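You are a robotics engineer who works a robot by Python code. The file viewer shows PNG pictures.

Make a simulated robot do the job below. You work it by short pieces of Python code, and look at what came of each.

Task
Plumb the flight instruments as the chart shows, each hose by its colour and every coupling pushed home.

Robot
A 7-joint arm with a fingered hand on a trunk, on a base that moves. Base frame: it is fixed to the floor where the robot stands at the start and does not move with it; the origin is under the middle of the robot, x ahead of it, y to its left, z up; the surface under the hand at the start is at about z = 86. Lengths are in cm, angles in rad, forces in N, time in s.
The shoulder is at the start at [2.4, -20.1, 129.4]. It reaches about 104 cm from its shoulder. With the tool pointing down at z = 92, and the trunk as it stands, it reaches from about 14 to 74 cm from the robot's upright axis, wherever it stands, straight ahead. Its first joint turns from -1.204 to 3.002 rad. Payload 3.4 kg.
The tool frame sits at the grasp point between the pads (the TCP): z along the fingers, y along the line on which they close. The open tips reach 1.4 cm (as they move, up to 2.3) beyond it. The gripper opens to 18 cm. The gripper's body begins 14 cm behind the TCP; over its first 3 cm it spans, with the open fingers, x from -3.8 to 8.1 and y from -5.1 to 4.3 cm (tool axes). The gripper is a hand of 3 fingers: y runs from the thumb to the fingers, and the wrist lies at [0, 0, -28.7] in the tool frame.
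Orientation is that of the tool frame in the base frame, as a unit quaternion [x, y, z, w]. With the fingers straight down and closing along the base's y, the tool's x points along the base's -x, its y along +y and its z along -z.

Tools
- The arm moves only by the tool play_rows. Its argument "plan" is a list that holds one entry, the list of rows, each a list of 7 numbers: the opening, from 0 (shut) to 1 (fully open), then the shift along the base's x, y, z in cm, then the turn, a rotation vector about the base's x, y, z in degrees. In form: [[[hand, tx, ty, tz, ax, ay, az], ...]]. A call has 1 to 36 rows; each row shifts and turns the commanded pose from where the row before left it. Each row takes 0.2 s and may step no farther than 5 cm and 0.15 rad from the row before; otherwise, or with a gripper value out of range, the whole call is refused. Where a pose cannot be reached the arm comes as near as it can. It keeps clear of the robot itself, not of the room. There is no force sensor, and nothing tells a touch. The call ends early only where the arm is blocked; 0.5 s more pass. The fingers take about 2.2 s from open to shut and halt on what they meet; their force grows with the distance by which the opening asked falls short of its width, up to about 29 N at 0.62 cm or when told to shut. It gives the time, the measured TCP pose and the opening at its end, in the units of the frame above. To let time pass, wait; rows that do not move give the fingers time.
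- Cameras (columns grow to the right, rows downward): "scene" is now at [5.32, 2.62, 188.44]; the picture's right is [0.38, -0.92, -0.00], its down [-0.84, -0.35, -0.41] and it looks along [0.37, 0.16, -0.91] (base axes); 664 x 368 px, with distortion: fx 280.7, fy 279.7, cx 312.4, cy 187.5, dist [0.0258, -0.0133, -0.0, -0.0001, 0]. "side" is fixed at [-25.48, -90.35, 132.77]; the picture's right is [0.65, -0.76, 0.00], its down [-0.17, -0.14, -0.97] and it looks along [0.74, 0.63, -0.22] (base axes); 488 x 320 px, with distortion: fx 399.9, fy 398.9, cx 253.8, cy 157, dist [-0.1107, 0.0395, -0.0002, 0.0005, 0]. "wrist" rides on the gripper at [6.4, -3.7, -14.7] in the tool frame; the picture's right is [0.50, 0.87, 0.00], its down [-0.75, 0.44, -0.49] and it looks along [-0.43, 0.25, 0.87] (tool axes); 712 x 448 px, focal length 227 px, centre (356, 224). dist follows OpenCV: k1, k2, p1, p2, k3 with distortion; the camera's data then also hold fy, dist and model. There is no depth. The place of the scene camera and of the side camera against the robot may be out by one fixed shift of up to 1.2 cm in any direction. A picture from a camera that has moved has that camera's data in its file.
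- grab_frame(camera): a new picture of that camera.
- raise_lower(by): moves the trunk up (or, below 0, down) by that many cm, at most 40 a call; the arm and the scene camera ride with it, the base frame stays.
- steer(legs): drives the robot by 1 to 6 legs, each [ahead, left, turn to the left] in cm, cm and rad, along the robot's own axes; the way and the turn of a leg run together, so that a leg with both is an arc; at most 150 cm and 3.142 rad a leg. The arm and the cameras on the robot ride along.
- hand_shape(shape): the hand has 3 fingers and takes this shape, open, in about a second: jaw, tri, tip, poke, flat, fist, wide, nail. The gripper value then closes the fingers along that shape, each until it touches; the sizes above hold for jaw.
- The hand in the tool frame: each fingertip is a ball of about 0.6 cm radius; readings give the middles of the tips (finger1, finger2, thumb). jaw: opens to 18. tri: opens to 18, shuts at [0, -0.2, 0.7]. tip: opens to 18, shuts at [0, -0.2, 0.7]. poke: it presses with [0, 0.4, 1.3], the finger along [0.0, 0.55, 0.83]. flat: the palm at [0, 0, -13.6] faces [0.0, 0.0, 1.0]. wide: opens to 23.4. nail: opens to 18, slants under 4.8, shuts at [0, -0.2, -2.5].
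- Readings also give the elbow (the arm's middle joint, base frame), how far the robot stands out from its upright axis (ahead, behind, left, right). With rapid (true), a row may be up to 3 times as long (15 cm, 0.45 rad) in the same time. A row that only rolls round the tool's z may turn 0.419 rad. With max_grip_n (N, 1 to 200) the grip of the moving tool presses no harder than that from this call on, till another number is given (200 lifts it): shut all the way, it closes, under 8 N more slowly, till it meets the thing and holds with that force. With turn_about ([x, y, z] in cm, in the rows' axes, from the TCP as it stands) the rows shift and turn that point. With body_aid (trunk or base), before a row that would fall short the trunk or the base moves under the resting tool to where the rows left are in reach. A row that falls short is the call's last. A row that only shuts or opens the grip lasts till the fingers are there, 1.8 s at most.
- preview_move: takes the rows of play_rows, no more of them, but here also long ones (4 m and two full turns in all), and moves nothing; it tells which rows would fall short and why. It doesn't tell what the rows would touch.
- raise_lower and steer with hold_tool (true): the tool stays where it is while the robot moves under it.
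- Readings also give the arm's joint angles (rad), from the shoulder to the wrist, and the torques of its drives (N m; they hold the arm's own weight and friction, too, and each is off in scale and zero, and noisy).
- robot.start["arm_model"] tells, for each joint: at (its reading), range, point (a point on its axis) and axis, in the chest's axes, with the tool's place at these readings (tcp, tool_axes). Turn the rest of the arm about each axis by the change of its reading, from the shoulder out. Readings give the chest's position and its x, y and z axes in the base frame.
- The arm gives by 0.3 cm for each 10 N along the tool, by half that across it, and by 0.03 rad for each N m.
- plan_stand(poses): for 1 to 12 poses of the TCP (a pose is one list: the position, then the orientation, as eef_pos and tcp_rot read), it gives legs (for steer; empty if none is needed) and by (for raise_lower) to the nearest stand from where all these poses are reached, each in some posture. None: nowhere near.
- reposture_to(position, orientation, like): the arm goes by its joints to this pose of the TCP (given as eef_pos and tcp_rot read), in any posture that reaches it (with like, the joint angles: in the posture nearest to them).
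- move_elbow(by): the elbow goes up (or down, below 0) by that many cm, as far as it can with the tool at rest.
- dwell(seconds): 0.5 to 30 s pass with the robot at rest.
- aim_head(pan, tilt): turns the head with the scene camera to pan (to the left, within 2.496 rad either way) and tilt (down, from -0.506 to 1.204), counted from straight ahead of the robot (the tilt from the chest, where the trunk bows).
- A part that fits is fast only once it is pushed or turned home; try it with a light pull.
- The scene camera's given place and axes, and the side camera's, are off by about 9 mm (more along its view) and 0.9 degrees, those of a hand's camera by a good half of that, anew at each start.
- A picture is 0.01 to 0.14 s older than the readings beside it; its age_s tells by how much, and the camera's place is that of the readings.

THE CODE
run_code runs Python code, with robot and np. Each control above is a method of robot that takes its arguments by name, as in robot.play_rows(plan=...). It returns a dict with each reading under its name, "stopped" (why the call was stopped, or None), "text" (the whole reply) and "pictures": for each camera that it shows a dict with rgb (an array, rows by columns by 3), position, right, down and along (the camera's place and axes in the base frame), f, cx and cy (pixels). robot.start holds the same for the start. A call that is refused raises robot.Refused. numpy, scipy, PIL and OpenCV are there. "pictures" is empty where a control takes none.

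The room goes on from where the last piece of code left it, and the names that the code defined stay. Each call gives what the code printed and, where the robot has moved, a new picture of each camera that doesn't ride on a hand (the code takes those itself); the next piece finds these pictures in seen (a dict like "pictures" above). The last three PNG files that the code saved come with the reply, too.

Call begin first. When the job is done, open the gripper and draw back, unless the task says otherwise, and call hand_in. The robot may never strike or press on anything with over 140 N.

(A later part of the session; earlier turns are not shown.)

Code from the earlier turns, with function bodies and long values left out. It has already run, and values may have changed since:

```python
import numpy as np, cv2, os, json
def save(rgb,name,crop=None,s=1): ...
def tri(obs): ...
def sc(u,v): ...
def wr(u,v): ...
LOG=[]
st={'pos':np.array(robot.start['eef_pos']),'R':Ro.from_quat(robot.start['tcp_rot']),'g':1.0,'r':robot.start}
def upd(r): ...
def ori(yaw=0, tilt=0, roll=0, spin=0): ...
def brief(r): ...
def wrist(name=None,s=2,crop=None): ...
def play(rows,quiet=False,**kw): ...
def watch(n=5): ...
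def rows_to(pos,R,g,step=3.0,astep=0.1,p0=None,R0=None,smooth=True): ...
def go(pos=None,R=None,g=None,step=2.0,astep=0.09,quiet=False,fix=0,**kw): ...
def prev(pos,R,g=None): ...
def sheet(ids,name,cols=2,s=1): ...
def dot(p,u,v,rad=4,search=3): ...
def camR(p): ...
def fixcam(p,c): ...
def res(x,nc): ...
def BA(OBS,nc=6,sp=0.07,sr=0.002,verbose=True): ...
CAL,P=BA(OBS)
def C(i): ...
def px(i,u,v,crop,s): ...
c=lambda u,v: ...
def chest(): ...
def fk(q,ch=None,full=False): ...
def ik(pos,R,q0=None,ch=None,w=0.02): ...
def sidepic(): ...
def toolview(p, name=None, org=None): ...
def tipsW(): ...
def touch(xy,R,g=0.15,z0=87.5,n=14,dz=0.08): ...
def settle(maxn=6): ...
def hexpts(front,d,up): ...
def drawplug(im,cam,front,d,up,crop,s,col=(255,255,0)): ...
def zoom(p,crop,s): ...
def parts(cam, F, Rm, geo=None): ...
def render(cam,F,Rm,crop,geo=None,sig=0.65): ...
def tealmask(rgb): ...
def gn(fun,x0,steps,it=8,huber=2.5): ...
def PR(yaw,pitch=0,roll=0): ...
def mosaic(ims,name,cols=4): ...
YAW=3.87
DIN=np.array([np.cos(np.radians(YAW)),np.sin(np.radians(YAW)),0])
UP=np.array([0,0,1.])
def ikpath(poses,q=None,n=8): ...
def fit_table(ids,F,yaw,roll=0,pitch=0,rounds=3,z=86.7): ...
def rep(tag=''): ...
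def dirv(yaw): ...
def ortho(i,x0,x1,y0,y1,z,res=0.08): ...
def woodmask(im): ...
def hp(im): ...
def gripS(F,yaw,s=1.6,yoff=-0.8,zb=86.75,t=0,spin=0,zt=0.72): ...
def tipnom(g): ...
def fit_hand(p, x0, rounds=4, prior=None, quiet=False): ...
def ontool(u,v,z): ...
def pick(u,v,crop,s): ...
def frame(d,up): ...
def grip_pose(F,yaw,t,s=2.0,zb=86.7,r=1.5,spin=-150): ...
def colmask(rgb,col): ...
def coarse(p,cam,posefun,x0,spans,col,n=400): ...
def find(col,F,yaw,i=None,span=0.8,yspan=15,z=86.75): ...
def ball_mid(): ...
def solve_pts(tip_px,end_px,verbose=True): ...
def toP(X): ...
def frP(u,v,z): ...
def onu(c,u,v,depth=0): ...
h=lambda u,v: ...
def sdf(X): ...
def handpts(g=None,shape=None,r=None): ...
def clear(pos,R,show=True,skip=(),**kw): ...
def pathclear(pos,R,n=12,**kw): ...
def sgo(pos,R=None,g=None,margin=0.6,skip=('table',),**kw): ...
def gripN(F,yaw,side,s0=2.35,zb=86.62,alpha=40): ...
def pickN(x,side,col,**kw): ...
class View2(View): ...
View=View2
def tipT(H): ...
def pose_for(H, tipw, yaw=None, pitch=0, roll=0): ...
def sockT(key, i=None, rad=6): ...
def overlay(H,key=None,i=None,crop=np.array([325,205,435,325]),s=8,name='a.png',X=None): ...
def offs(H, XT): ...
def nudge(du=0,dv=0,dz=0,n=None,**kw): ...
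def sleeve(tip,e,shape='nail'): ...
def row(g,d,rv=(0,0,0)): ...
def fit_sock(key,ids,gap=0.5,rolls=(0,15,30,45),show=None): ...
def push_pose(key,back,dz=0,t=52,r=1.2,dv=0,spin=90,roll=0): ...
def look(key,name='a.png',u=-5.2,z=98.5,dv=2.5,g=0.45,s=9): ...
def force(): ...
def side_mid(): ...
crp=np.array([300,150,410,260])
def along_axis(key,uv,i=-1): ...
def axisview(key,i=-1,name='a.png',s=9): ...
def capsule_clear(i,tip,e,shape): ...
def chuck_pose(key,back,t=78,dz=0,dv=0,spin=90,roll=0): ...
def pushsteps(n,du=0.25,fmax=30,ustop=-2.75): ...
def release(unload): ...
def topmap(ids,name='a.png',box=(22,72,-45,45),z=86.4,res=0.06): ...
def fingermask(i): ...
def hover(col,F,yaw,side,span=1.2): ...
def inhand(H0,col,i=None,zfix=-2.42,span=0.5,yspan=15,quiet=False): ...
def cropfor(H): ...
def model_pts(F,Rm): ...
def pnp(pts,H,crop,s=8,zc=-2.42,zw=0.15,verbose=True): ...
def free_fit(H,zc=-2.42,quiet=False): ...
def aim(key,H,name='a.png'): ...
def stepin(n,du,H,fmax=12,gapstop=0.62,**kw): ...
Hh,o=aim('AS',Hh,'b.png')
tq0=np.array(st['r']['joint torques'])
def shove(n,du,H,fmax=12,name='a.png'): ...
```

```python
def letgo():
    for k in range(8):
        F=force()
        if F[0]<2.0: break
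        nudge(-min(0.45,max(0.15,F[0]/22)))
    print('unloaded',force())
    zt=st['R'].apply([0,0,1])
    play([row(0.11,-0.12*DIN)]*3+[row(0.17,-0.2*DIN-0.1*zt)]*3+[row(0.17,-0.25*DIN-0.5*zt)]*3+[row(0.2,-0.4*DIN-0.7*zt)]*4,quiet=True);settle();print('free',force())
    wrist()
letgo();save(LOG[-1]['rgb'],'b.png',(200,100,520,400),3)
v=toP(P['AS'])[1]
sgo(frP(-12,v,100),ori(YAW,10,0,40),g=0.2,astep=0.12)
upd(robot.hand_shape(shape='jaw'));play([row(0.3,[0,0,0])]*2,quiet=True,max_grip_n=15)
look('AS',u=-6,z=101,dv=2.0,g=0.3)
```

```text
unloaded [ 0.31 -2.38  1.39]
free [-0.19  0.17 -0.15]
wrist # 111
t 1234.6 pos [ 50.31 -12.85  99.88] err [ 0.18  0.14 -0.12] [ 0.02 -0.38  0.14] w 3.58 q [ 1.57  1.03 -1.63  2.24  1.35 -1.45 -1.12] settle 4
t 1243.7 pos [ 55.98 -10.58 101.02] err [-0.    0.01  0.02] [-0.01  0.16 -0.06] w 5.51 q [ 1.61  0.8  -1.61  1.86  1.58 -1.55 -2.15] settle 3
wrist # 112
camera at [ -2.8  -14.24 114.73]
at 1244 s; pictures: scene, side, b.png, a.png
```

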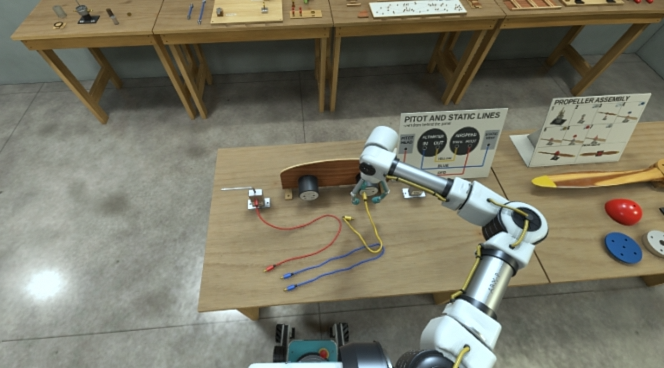

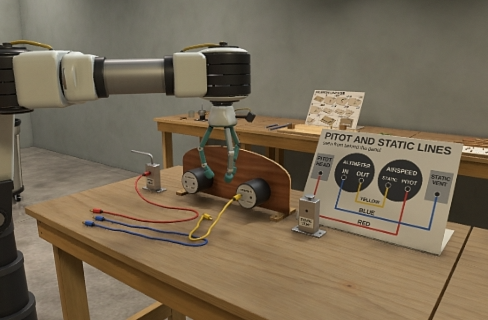

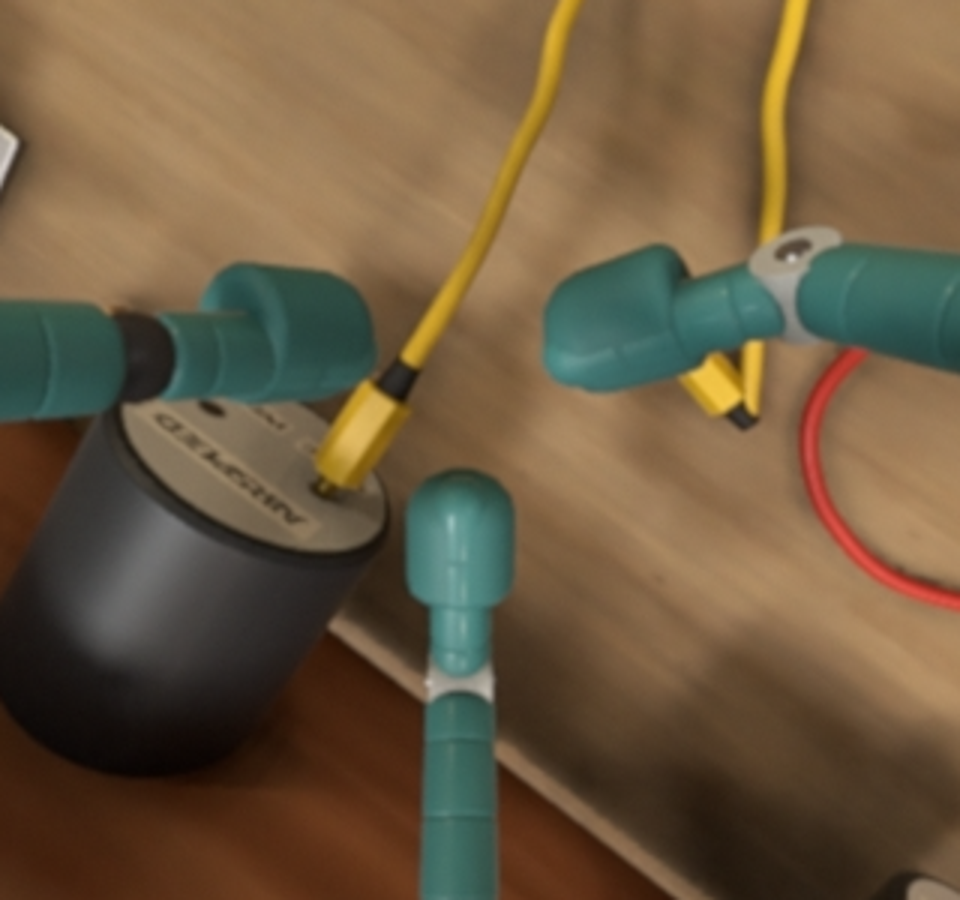

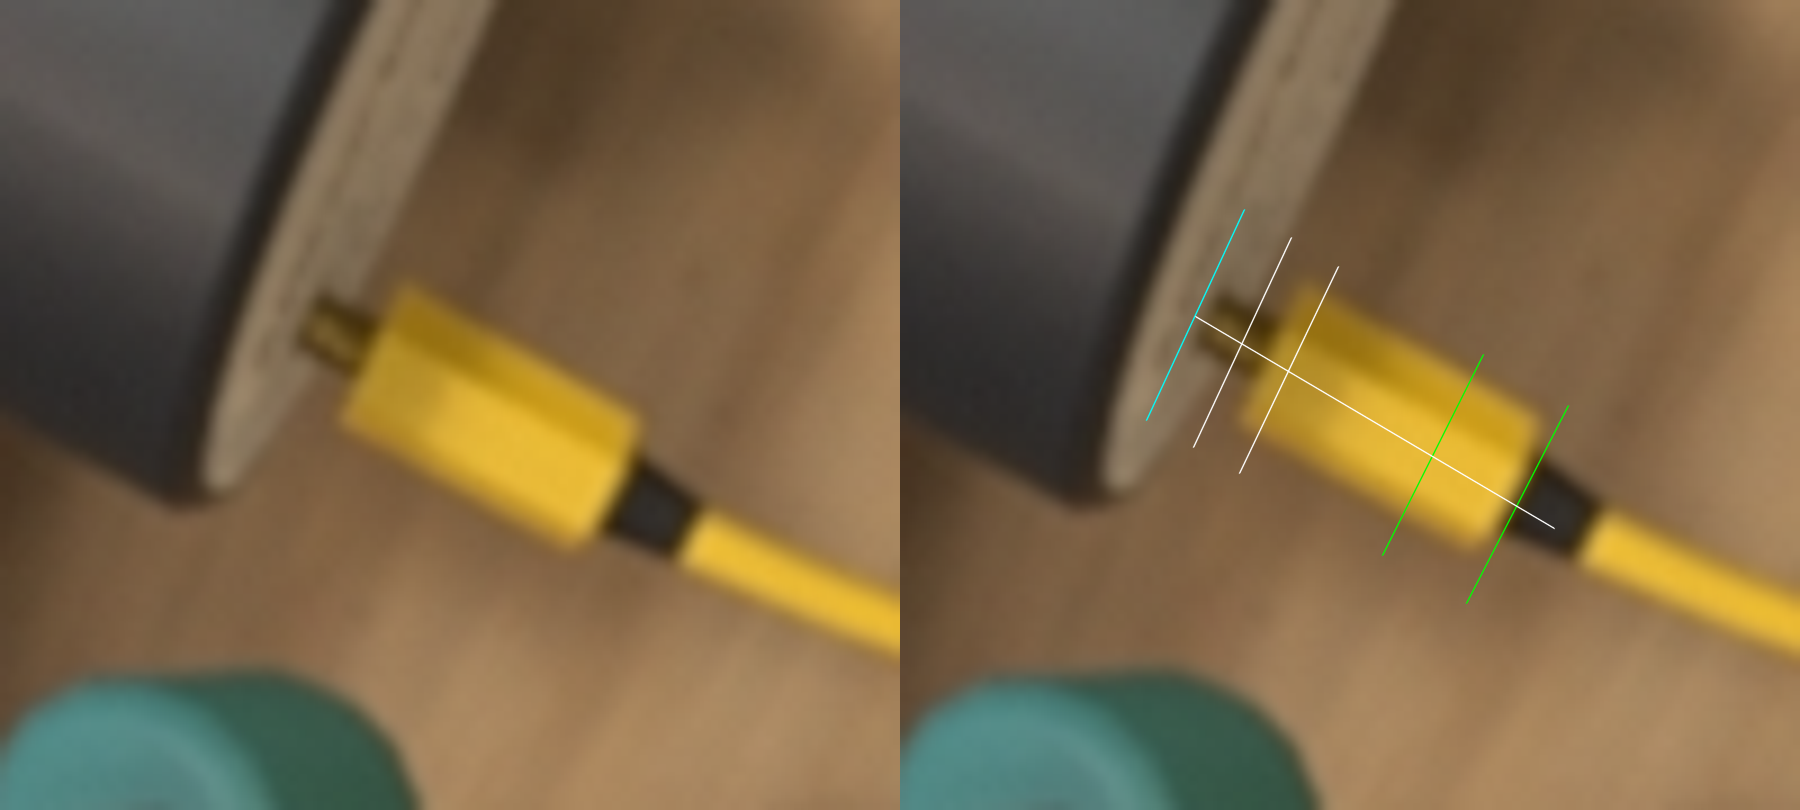

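```python
def collar(key,gap,t=76,dz=-0.05,dv=0):
    pp,RR=chuck_pose(key,gap+5,dz=6,t=45);sgo(pp,RR,g=0.2,quiet=True)
    pp,RR=chuck_pose(key,gap+3.7,dz=3.0,t=t,dv=dv);ikpath([('p',pp,RR)]);sgo(pp,RR,g=0.2,step=1.2,astep=0.06)
    print('elbow',st['r']['elbow'])
    pp,RR=chuck_pose(key,gap+3.35,dz=dz,t=t,dv=dv);sgo(pp,RR,g=0.2,step=0.7,fix=1);wrist();ia=len(LOG)-1
    global tq0;tq0=np.array(st['r']['joint torques'])
    play([row(0.0,[0,0,0])]*2,quiet=True,max_grip_n=15);robot.dwell(seconds=1);settle();rep('closed');print(toP(tipsW()),force());wrist()
    save(np.hstack([zoom(LOG[i],np.array([270,130,450,310]),4.5) for i in range(ia,len(LOG))]),'a.png')
collar('AS',0.78)
```

```text
p [ 0.93  1.11 -1.84  2.07 -0.75 -1.09 -1.09] err 0.0 elbow [ 15.62 -44.42 117.49] wrist [ 29.13 -14.41 103.17]
t 1255.8 pos [ 56.91 -12.53  96.11] err [-0.03 -0.   -0.11] [-0.02 -0.16  0.12] w 3.44 q [ 0.91  1.11 -1.81  2.08 -0.75 -1.09 -1.1 ] settle 2
elbow [15.23, -43.77, 117.29]
t 1264.3 pos [ 57.23 -12.59  93.15] err [-0.06 -0.09 -0.02] [-0.02 -0.16  0.12] w 3.44 q [ 0.87  1.08 -1.81  2.   -0.81 -1.07 -1.04] settle 2
wrist # 113
closed w 0.12 tips [ 0.61 -0.11  0.69 -0.76  0.51  0.68  0.06 -0.39  0.6 ] z [92.94 92.35 93.24] pos [ 57.2  -12.67  93.01] tq [11.47  5.31  7.34  4.77 -0.52 -0.17  0.02]
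[[ -4.23 -10.88  92.94]
 [ -4.39  -9.51  92.35]
 [ -4.25 -10.34  93.24]] [ 1.33  1.   -0.58]
wrist # 114
at 1271 s; pictures: scene, side, a.png
```

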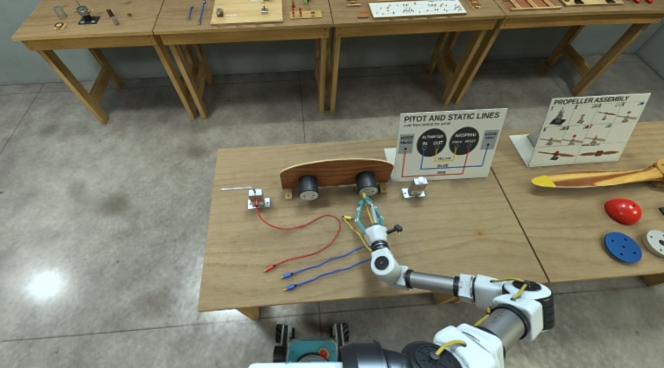

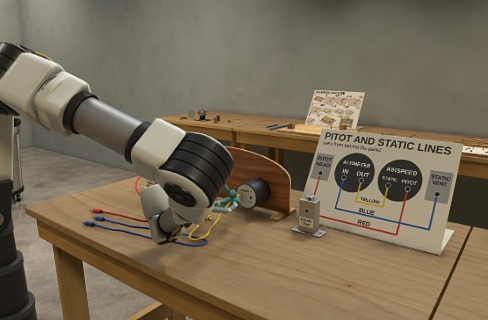

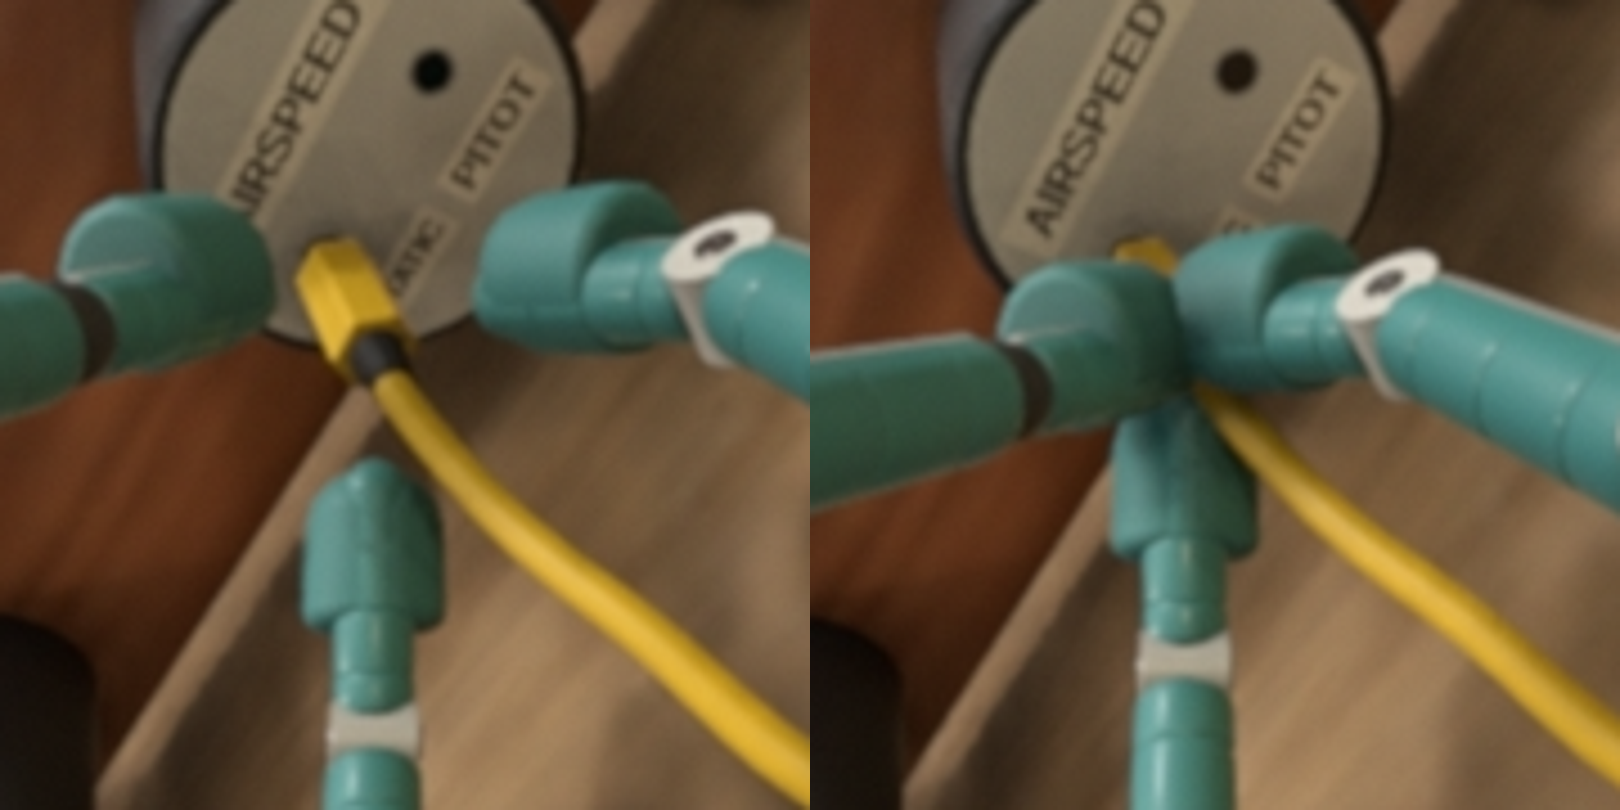

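```python
def pushhome(fmax=28,du=0.25,n=14,ustop=-2.85):
    ims=[]
    for k in range(n):
        nudge(du);p=wrist();F=force();m=toP(tipsW().mean(0))
        print(k,'mid',m,'F',F,'w',st['r']['grip_width'],np.array(st['r']['fingertips']).ravel());ims.append(zoom(p,crp,3.0))
        if np.linalg.norm(F)>fmax or m[0]>ustop or np.hypot(F[1],F[2])>10: break
    mosaic(ims,'a.png',5)
pushhome()
```

```text
wrist # 115
0 mid [ -4.27 -10.28  92.87] F [3.7  1.52 0.53] w 0.13 [ 0.61 -0.11  0.69 -0.76  0.51  0.68  0.06 -0.39  0.6 ]
wrist # 116
1 mid [ -4.07 -10.11  93.23] F [ 4.89 -3.05 -2.85] w 0.0 [ 0.61 -0.33  0.59 -0.21  0.4   0.63  0.02 -0.19  0.43]
wrist # 117
2 mid [ -4.05 -10.12  93.24] F [10.5  -2.16 -3.  ] w 0.0 [ 0.61 -0.33  0.59 -0.21  0.4   0.63  0.02 -0.19  0.43]
wrist # 118
3 mid [ -4.06 -10.07  93.24] F [13.95 -1.18 -2.83] w 0.02 [ 0.46 -0.33  0.51 -0.21  0.4   0.63  0.02 -0.19  0.43]
wrist # 119
4 mid [ -4.05 -10.13  93.08] F [18.45 -0.96 -4.68] w 0.07 [ 0.46 -0.33  0.51 -0.21  0.4   0.63  0.02 -0.19  0.43]
wrist # 120
5 mid [ -4.   -10.1   93.07] F [23.   -1.02 -4.85] w 0.09 [ 0.46 -0.33  0.51 -0.21  0.4   0.63 -0.03 -0.05  0.54]
wrist # 121
6 mid [ -3.99 -10.1   93.19] F [25.88 -1.21 -4.81] w 0.16 [ 0.53 -0.31  0.38 -0.21  0.4   0.63 -0.03 -0.05  0.54]
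wrist # 122
7 mid [-3.88 -9.89 93.21] F [29.45 -1.4  -5.12] w 0.18 [ 0.53 -0.31  0.38 -0.23  0.37  0.52 -0.03 -0.05  0.54]
at 1297 s; pictures: scene, side, a.png
```

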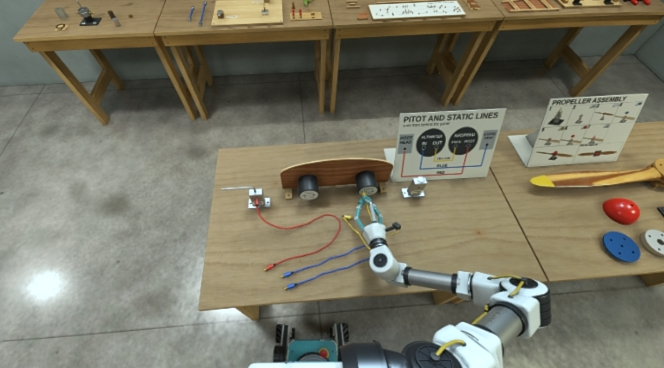

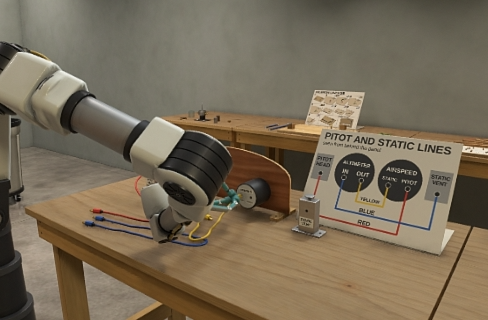

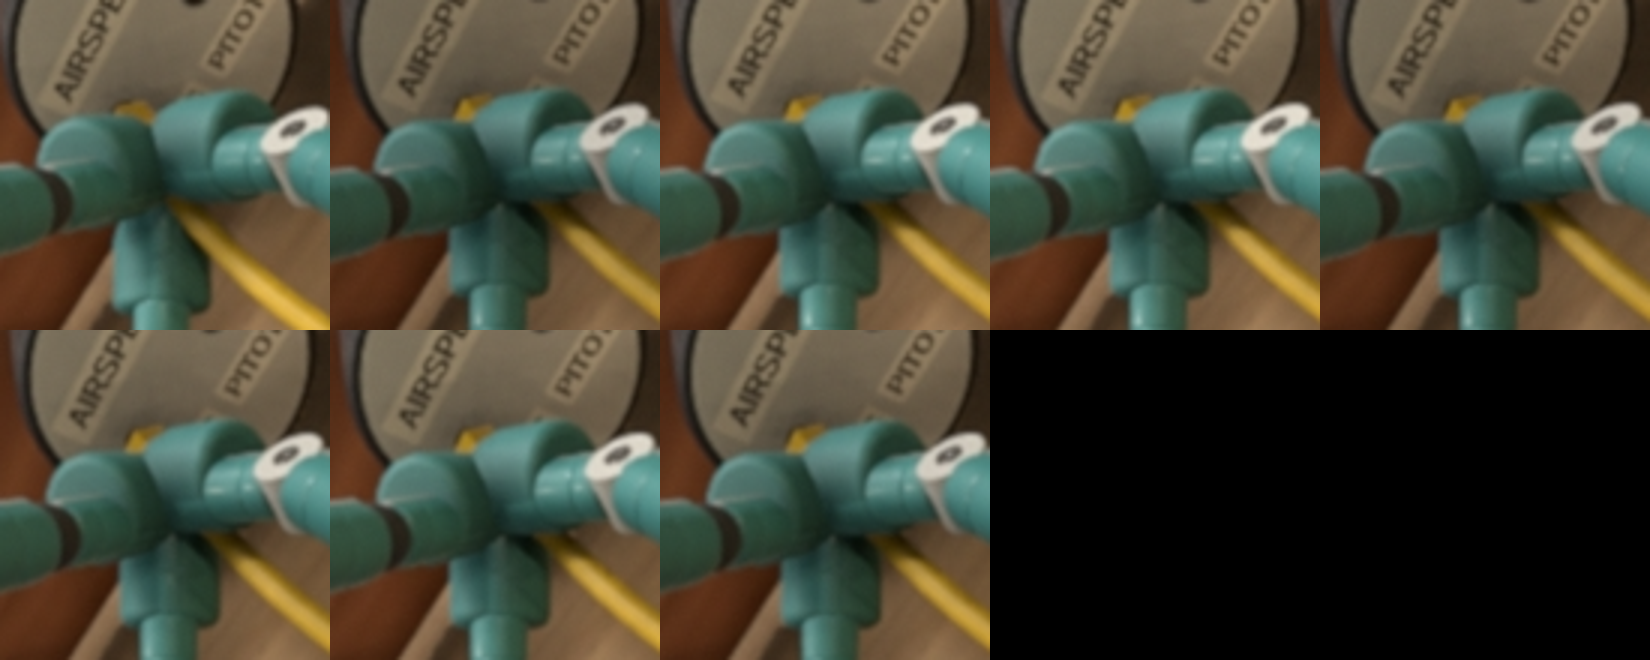

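```python
def unload(thr=4):
    for k in range(10):
        F=force()
        if F[0]<thr: break
        nudge(-min(0.6,max(0.15,F[0]/30)))
    print('unloaded',force(),toP(tipsW().mean(0)))
unload()
play([row(0.2,[0,0,0])]*2,quiet=True);settle();wrist();i1=len(LOG)-1
print(axisview('AS',name='a.png'))
nudge(-0.6,0,2.5);wrist();print(axisview('AS',name='b.png'))
```

```text
unloaded [ 3.31 -3.6  -3.92] [ -3.96 -10.12  93.13]
wrist # 123
[296 156 396 246]
wrist # 124
[321 163 421 253]
at 1323 s; pictures: scene, side, a.png, b.png
```

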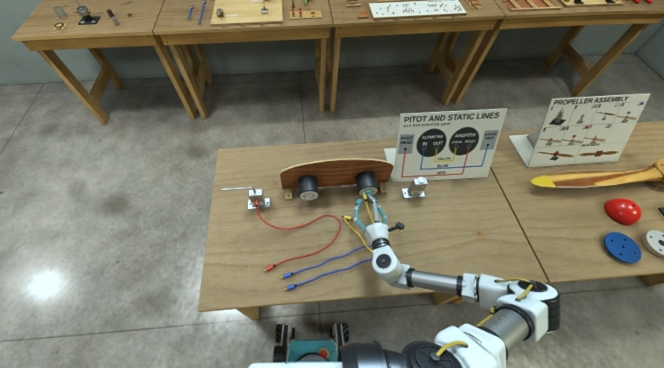

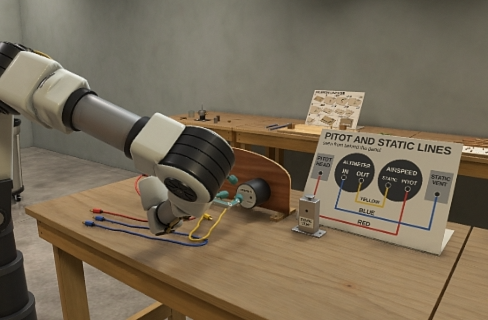

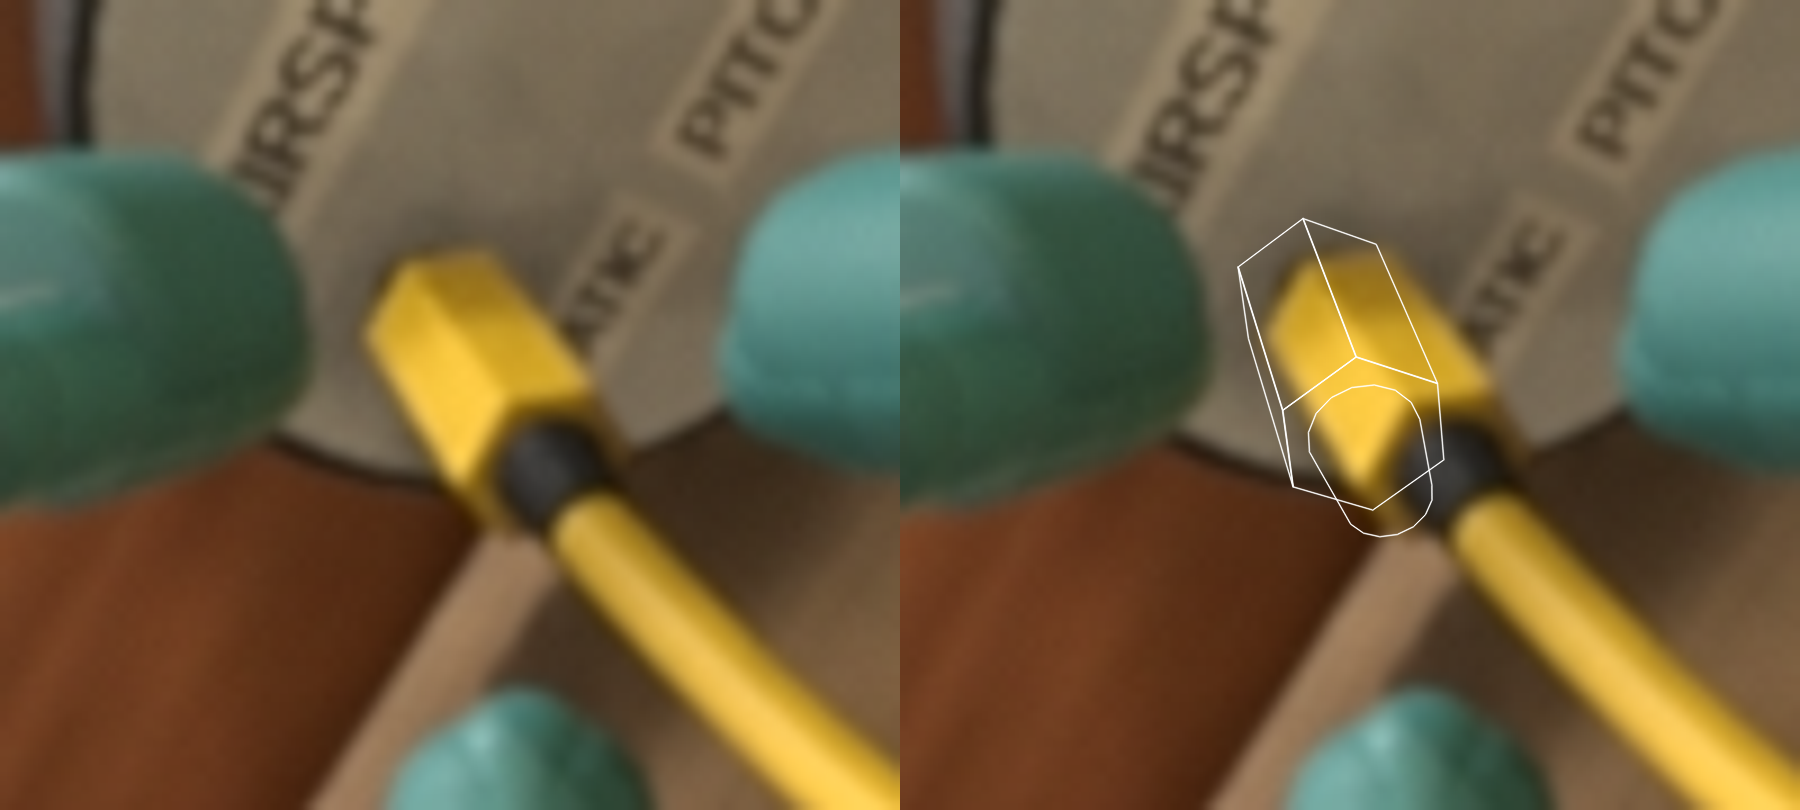

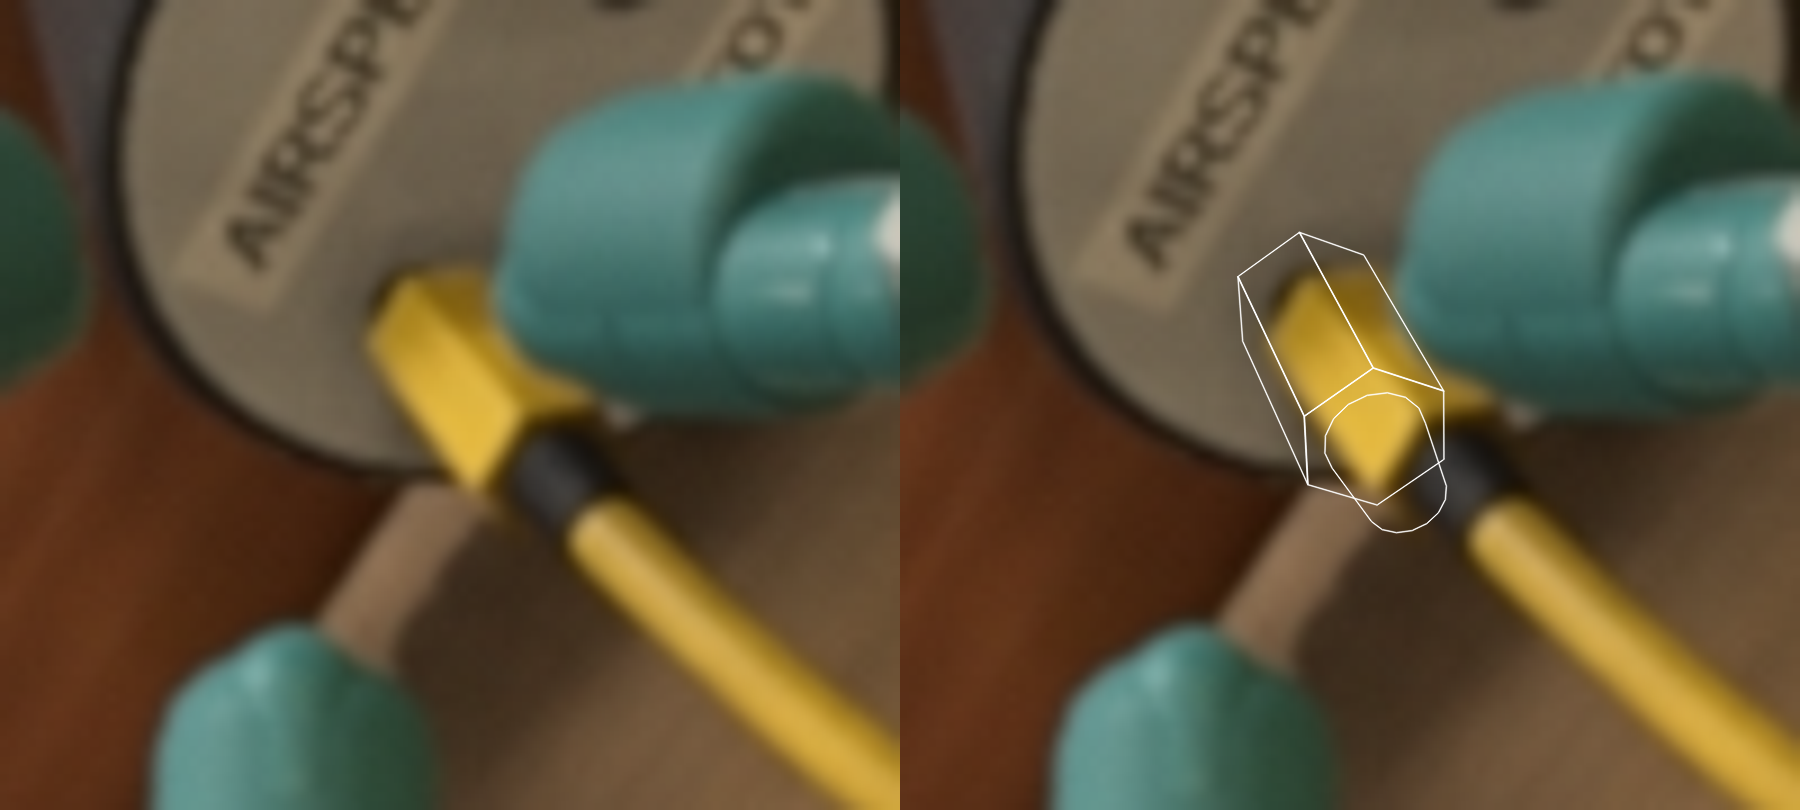

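```python
def sock_pose(key,x):
    Rm=PR(YAW+x[2],x[3],x[1]);return P[key]+0.3*DIN-(x[0]+0.3)*Rm[:,0],Rm
def fit_sock(key,ids,gap=0.7,pitch=5,rolls=(0,20,40),show='a.png'):
    best=None
    for r0 in rolls:
        x=np.r_[gap,r0,0,pitch]
        for rnd in range(3):
            V=[View(LOG[i],C(i),*sock_pose(key,x)) for i in ids]
            f=lambda x:np.concatenate([v.res(*sock_pose(key,x)) for v in V]+[np.tile([(x[0]-gap)/0.08],30)])
            x,r,sd=gn(f,x,[.04,4,1.5,1.5],it=5)
        e=np.mean(np.sqrt(1+(r/2.5)**2))
        if best is None or e<best[0]: best=(e,x,V)
    e,x,V=best;F,Rm=sock_pose(key,x);print(key,'gap,roll,yaw,pitch',x,round(e,3),'grip point',toP(F-1.9*Rm[:,0]),'socket',toP(P[key]))
    mosaic([v.show(F,Rm) for v in V],show,len(V));return F,Rm
Fw,Rw=fit_sock('AS',[123,124],gap=0.72,pitch=10)
fit_sock('AS',[112,113],gap=0.78,pitch=3,show='b.png')
```

```text
AS gap,roll,yaw,pitch [0.82 4.63 4.66 6.72] 1.128 grip point [ -2.69 -10.36  92.69] socket [ -0.   -10.11  93.04]
AS gap,roll,yaw,pitch [ 0.83 -1.74  0.82  5.35] 1.12 grip point [ -2.72 -10.16  92.76] socket [ -0.   -10.11  93.04]
at 1323 s; pictures: a.png, b.png
```

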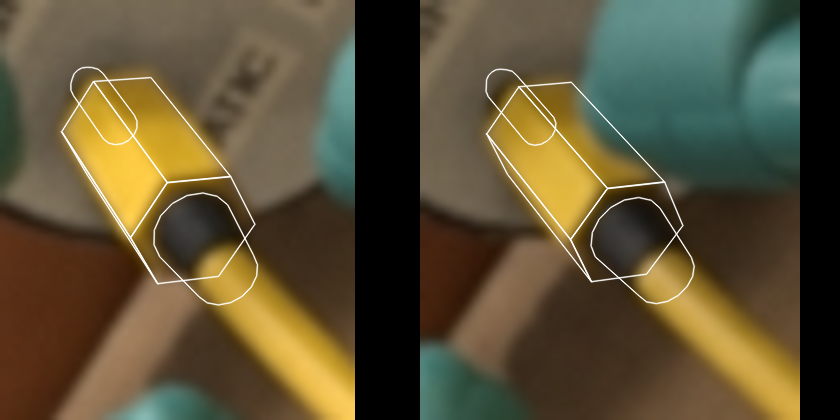

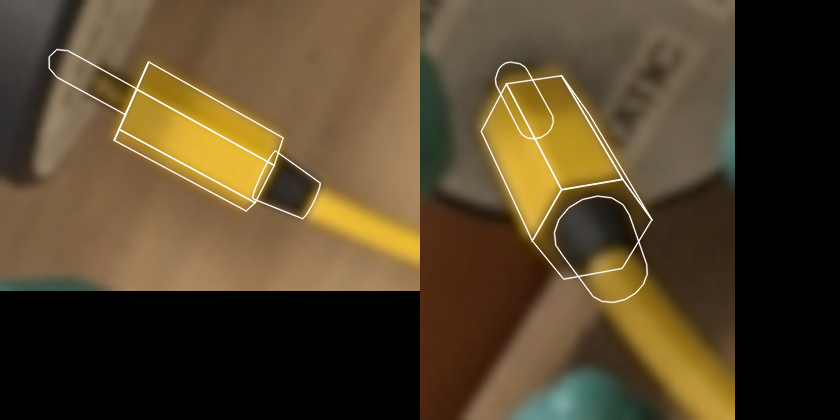

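```python
def bodychuck(key,gp,t=78,force_n=25):
    R=ori(YAW,t,0,90);pp=frP(*gp)-R.apply([0,0,.72])
    sgo(pp+0.0*UP,R,g=0.2,step=0.7,astep=0.04,fix=1,margin=0.3);wrist();ia=len(LOG)-1
    global tq0;tq0=np.array(st['r']['joint torques'])
    play([row(0.0,[0,0,0])]*2,quiet=True,max_grip_n=force_n);robot.dwell(seconds=1);settle();rep('closed');print(toP(tipsW()),'mid',toP(tipsW().mean(0)),force());wrist()
    save(np.hstack([zoom(LOG[i],np.array([270,130,450,310]),4.5) for i in range(ia,len(LOG))]),'b.png')
bodychuck('AS',[-2.8,-10.3,92.75])
```

```text
t 1329.5 pos [ 58.6  -12.58  92.88] err [-0.02  0.02 -0.02] [-0.41 -0.18 -0.14] w 3.7 q [ 0.86  1.05 -1.8   1.93 -0.85 -1.07 -1.01] settle 2
wrist # 125
closed w 1.16 tips [ 0.87  0.49  0.72 -0.9   0.49  0.67 -0.02 -0.87  0.52] z [92.27 92.27 93.63] pos [ 58.71 -12.53  92.89] tq [10.39  7.18  6.79  4.49 -0.24 -0.43 -0.02]
[[ -2.81 -11.11  92.27]
 [ -2.85  -9.34  92.27]
 [ -2.72 -10.21  93.63]] mid [ -2.8  -10.22  92.72] [-2.34 -0.72 -1.3 ]
wrist # 126
at 1334 s; pictures: scene, side, b.png
```

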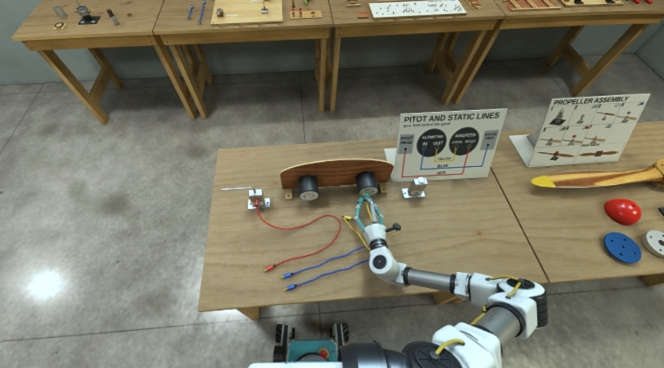

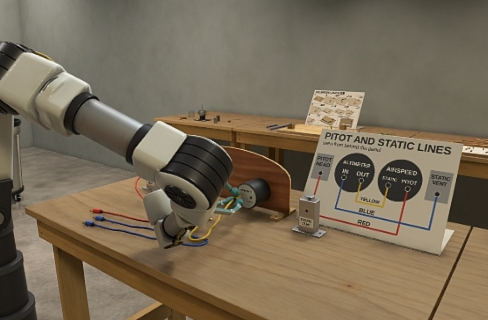

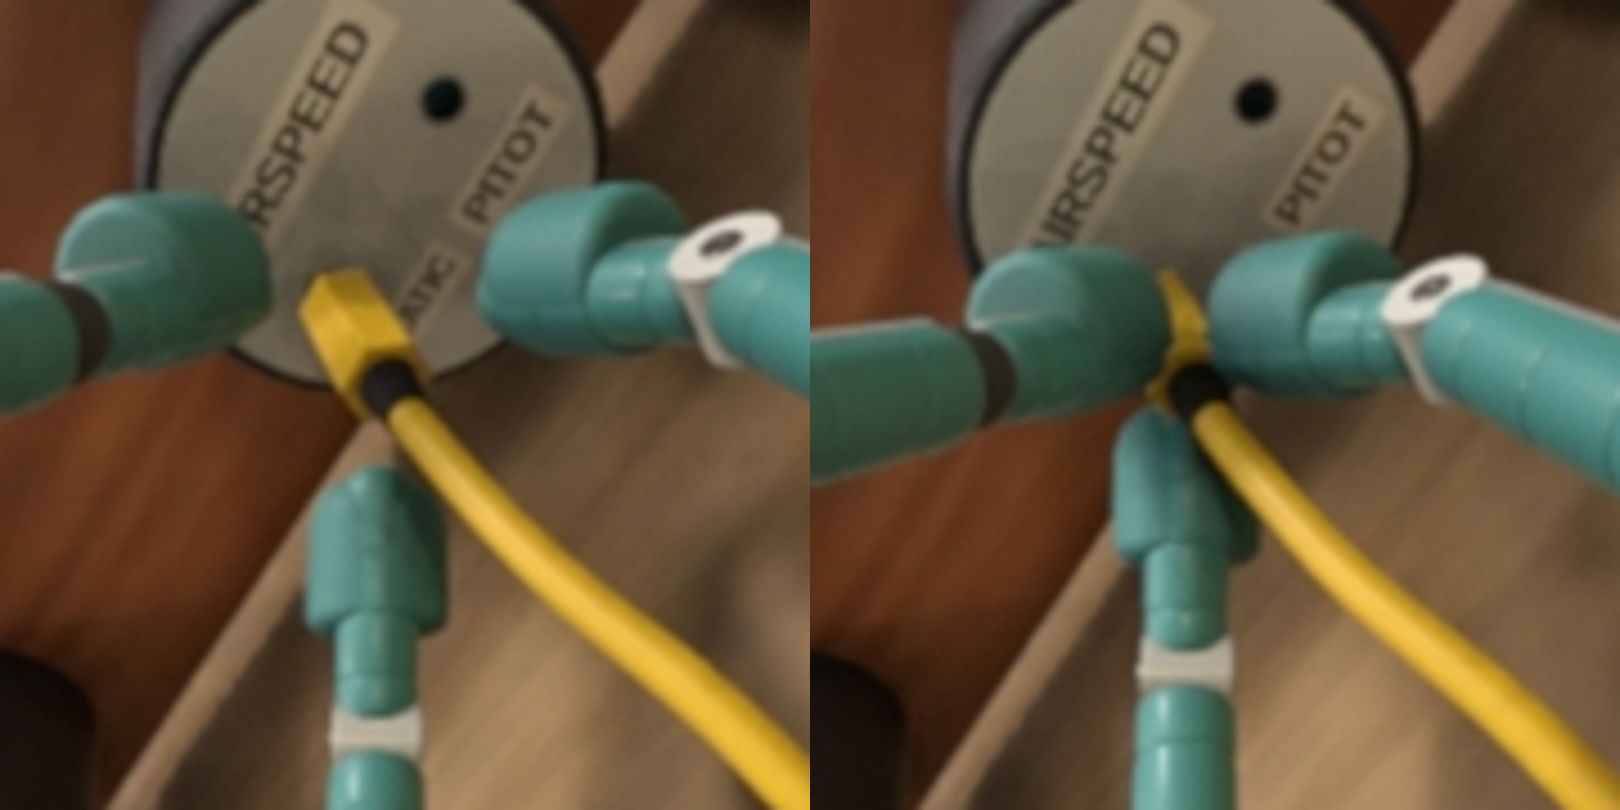

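```python
def pushhome(key,fmax=28,du=0.25,n=16,ustop=-1.45):
    ims=[];S_=toP(P[key])
    m=toP(tipsW().mean(0));nudge(0,S_[1]-m[1],S_[2]-m[2]);m=toP(tipsW().mean(0));print('level',m,force())
    for k in range(n):
        e=np.clip(0.4*(S_-m)[1:],-0.08,0.08)
        nudge(du,e[0],e[1]);p=wrist();F=force();m=toP(tipsW().mean(0))
        print(k,'mid',m,'F',F,'w',st['r']['grip_width'],np.array(st['r']['fingertips']).ravel());ims.append(zoom(p,crp,3.0))
        if np.linalg.norm(F)>fmax or m[0]>ustop or np.hypot(F[1],F[2])>10: break
    mosaic(ims,'a.png',5)
pushhome('AS')
```

```text
level [ -2.98 -10.2   92.87] [-0.12 -0.16  1.36]
wrist # 127
0 mid [ -2.92 -10.16  92.89] F [4.44 0.14 1.3 ] w 1.12 [ 0.8   0.68  0.65 -0.85  0.64  0.73 -0.02 -0.85  0.52]
wrist # 128
1 mid [ -2.77 -10.1   93.02] F [6.99 0.07 1.57] w 1.19 [ 0.8   0.68  0.65 -0.85  0.64  0.73 -0.02 -0.85  0.52]
wrist # 129
2 mid [ -2.62 -10.05  92.85] F [8.55 0.08 0.99] w 1.2 [ 0.8   0.68  0.65 -0.85  0.64  0.73 -0.02 -0.85  0.52]
wrist # 130
3 mid [ -2.53 -10.1   93.  ] F [13.1   0.51  1.39] w 1.22 [ 0.8   0.68  0.65 -0.9   0.63  0.65 -0.02 -0.85  0.52]
wrist # 131
4 mid [ -2.3  -10.16  93.04] F [11.53 -0.55  2.  ] w 1.23 [ 0.8   0.68  0.65 -0.81  0.63  0.6  -0.02 -0.85  0.52]
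wrist # 132
5 mid [ -2.21 -10.09  92.85] F [12.59 -0.07  2.2 ] w 1.23 [ 0.8   0.68  0.65 -0.81  0.63  0.6  -0.02 -0.85  0.52]
wrist # 133
6 mid [ -2.14 -10.03  93.08] F [17.91  0.    1.9 ] w 1.29 [ 0.82  0.69  0.62 -0.94  0.77  0.69 -0.03 -0.7   0.52]
wrist # 134
7 mid [ -2.15 -10.05  93.1 ] F [20.57 -0.13  1.48] w 1.28 [ 0.82  0.69  0.62 -0.85  0.72  0.58 -0.03 -0.7   0.52]
wrist # 135
8 mid [ -2.08 -10.1   92.99] F [25.44 -0.1   0.4 ] w 1.29 [ 0.82  0.69  0.62 -0.85  0.72  0.58 -0.03 -0.7   0.52]
wrist # 136
9 mid [-2.02 -9.97 93.04] F [29.98  0.09  0.21] w 1.32 [ 0.82  0.69  0.62 -0.85  0.72  0.58  0.01 -0.71  0.41]
at 1360 s; pictures: scene, side, a.png
```

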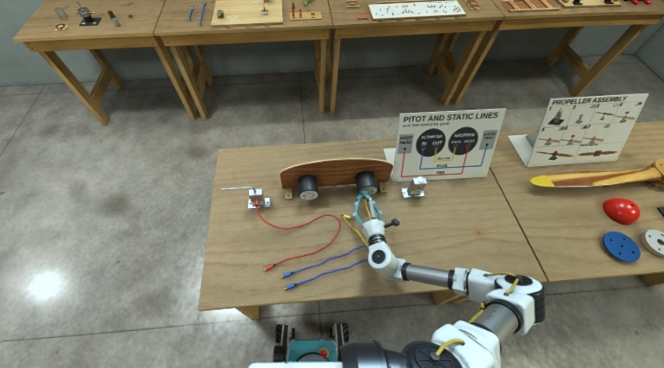

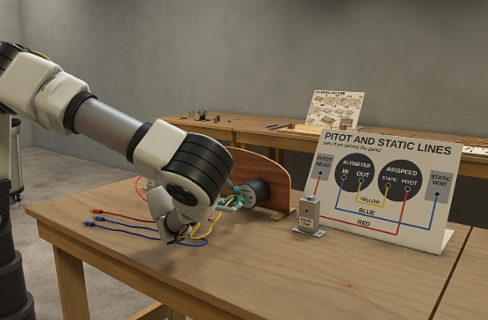

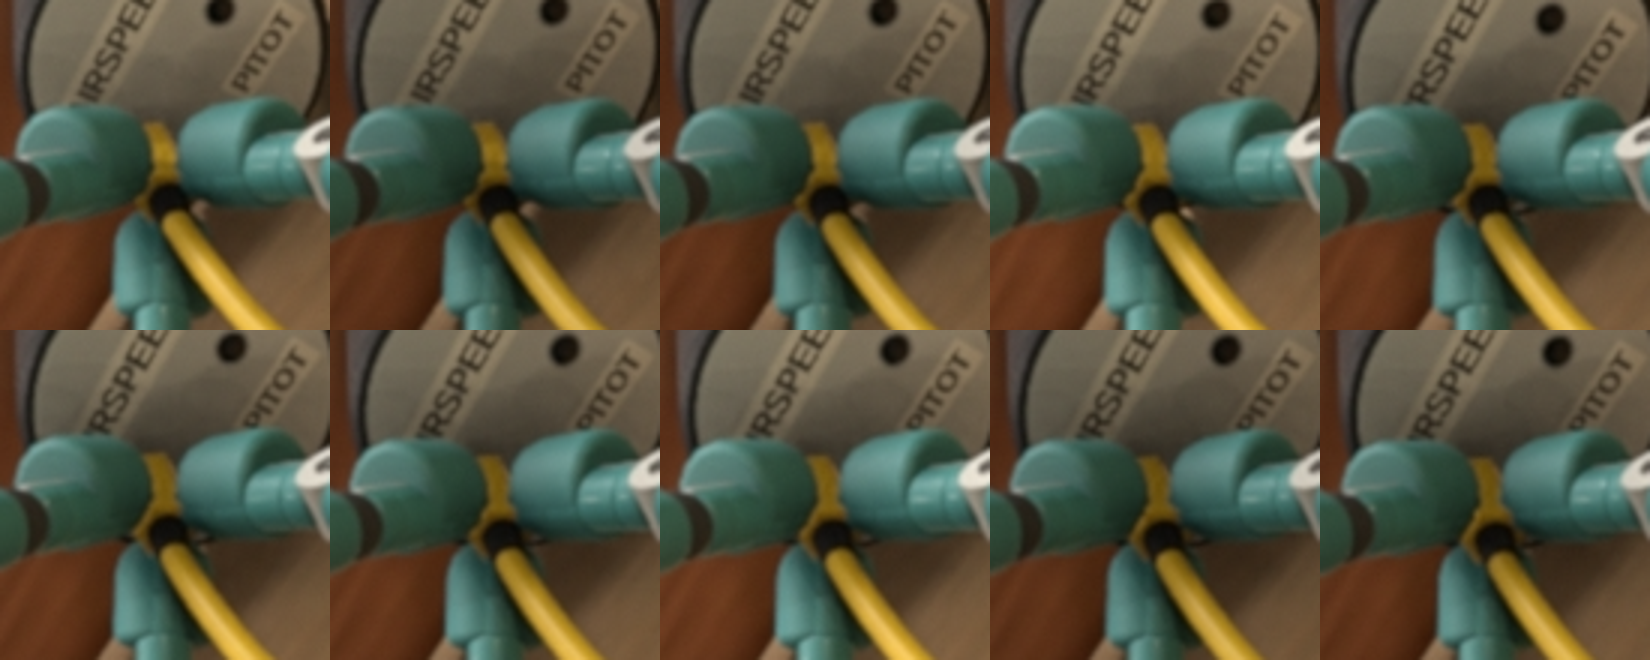

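```python
def finish(key,pull=5,**lk):
    unload(3)
    for k in range(5):
        F=force()
        if F[0]<-pull+1.2: break
        nudge(-0.15)
    print('pull',force(),toP(tipsW().mean(0)))
    nudge(0.2)
    play([row(0.2,[0,0,0])]*2,quiet=True)
    play([row(0.2,-0.2*DIN+0.3*UP)]*2+[row(0.2,-0.4*DIN+0.7*UP)]*6,quiet=True);settle()
    v=toP(P[key])[1]
    sgo(frP(-9,v,101),ori(YAW,35,0,90),g=0.2,quiet=True)
    look(key,u=-6.0,z=101,dv=2.0,g=0.3,**lk)
finish('AS')
```

```text
unloaded [ 0.3  -2.89  4.63] [ -2.16 -10.09  93.01]
pull [-7.24 -2.58  4.08] [ -2.24 -10.09  93.24]
t 1400.0 pos [ 55.97 -10.65 100.79] err [-0.01 -0.06 -0.21] [-0.32 -0.01 -0.14] w 5.35 q [ 1.62  0.8  -1.61  1.86  1.58 -1.55 -2.15] settle 3
wrist # 137
camera at [ -2.74 -14.1  114.43]
at 1400 s; pictures: scene, side, a.png
```

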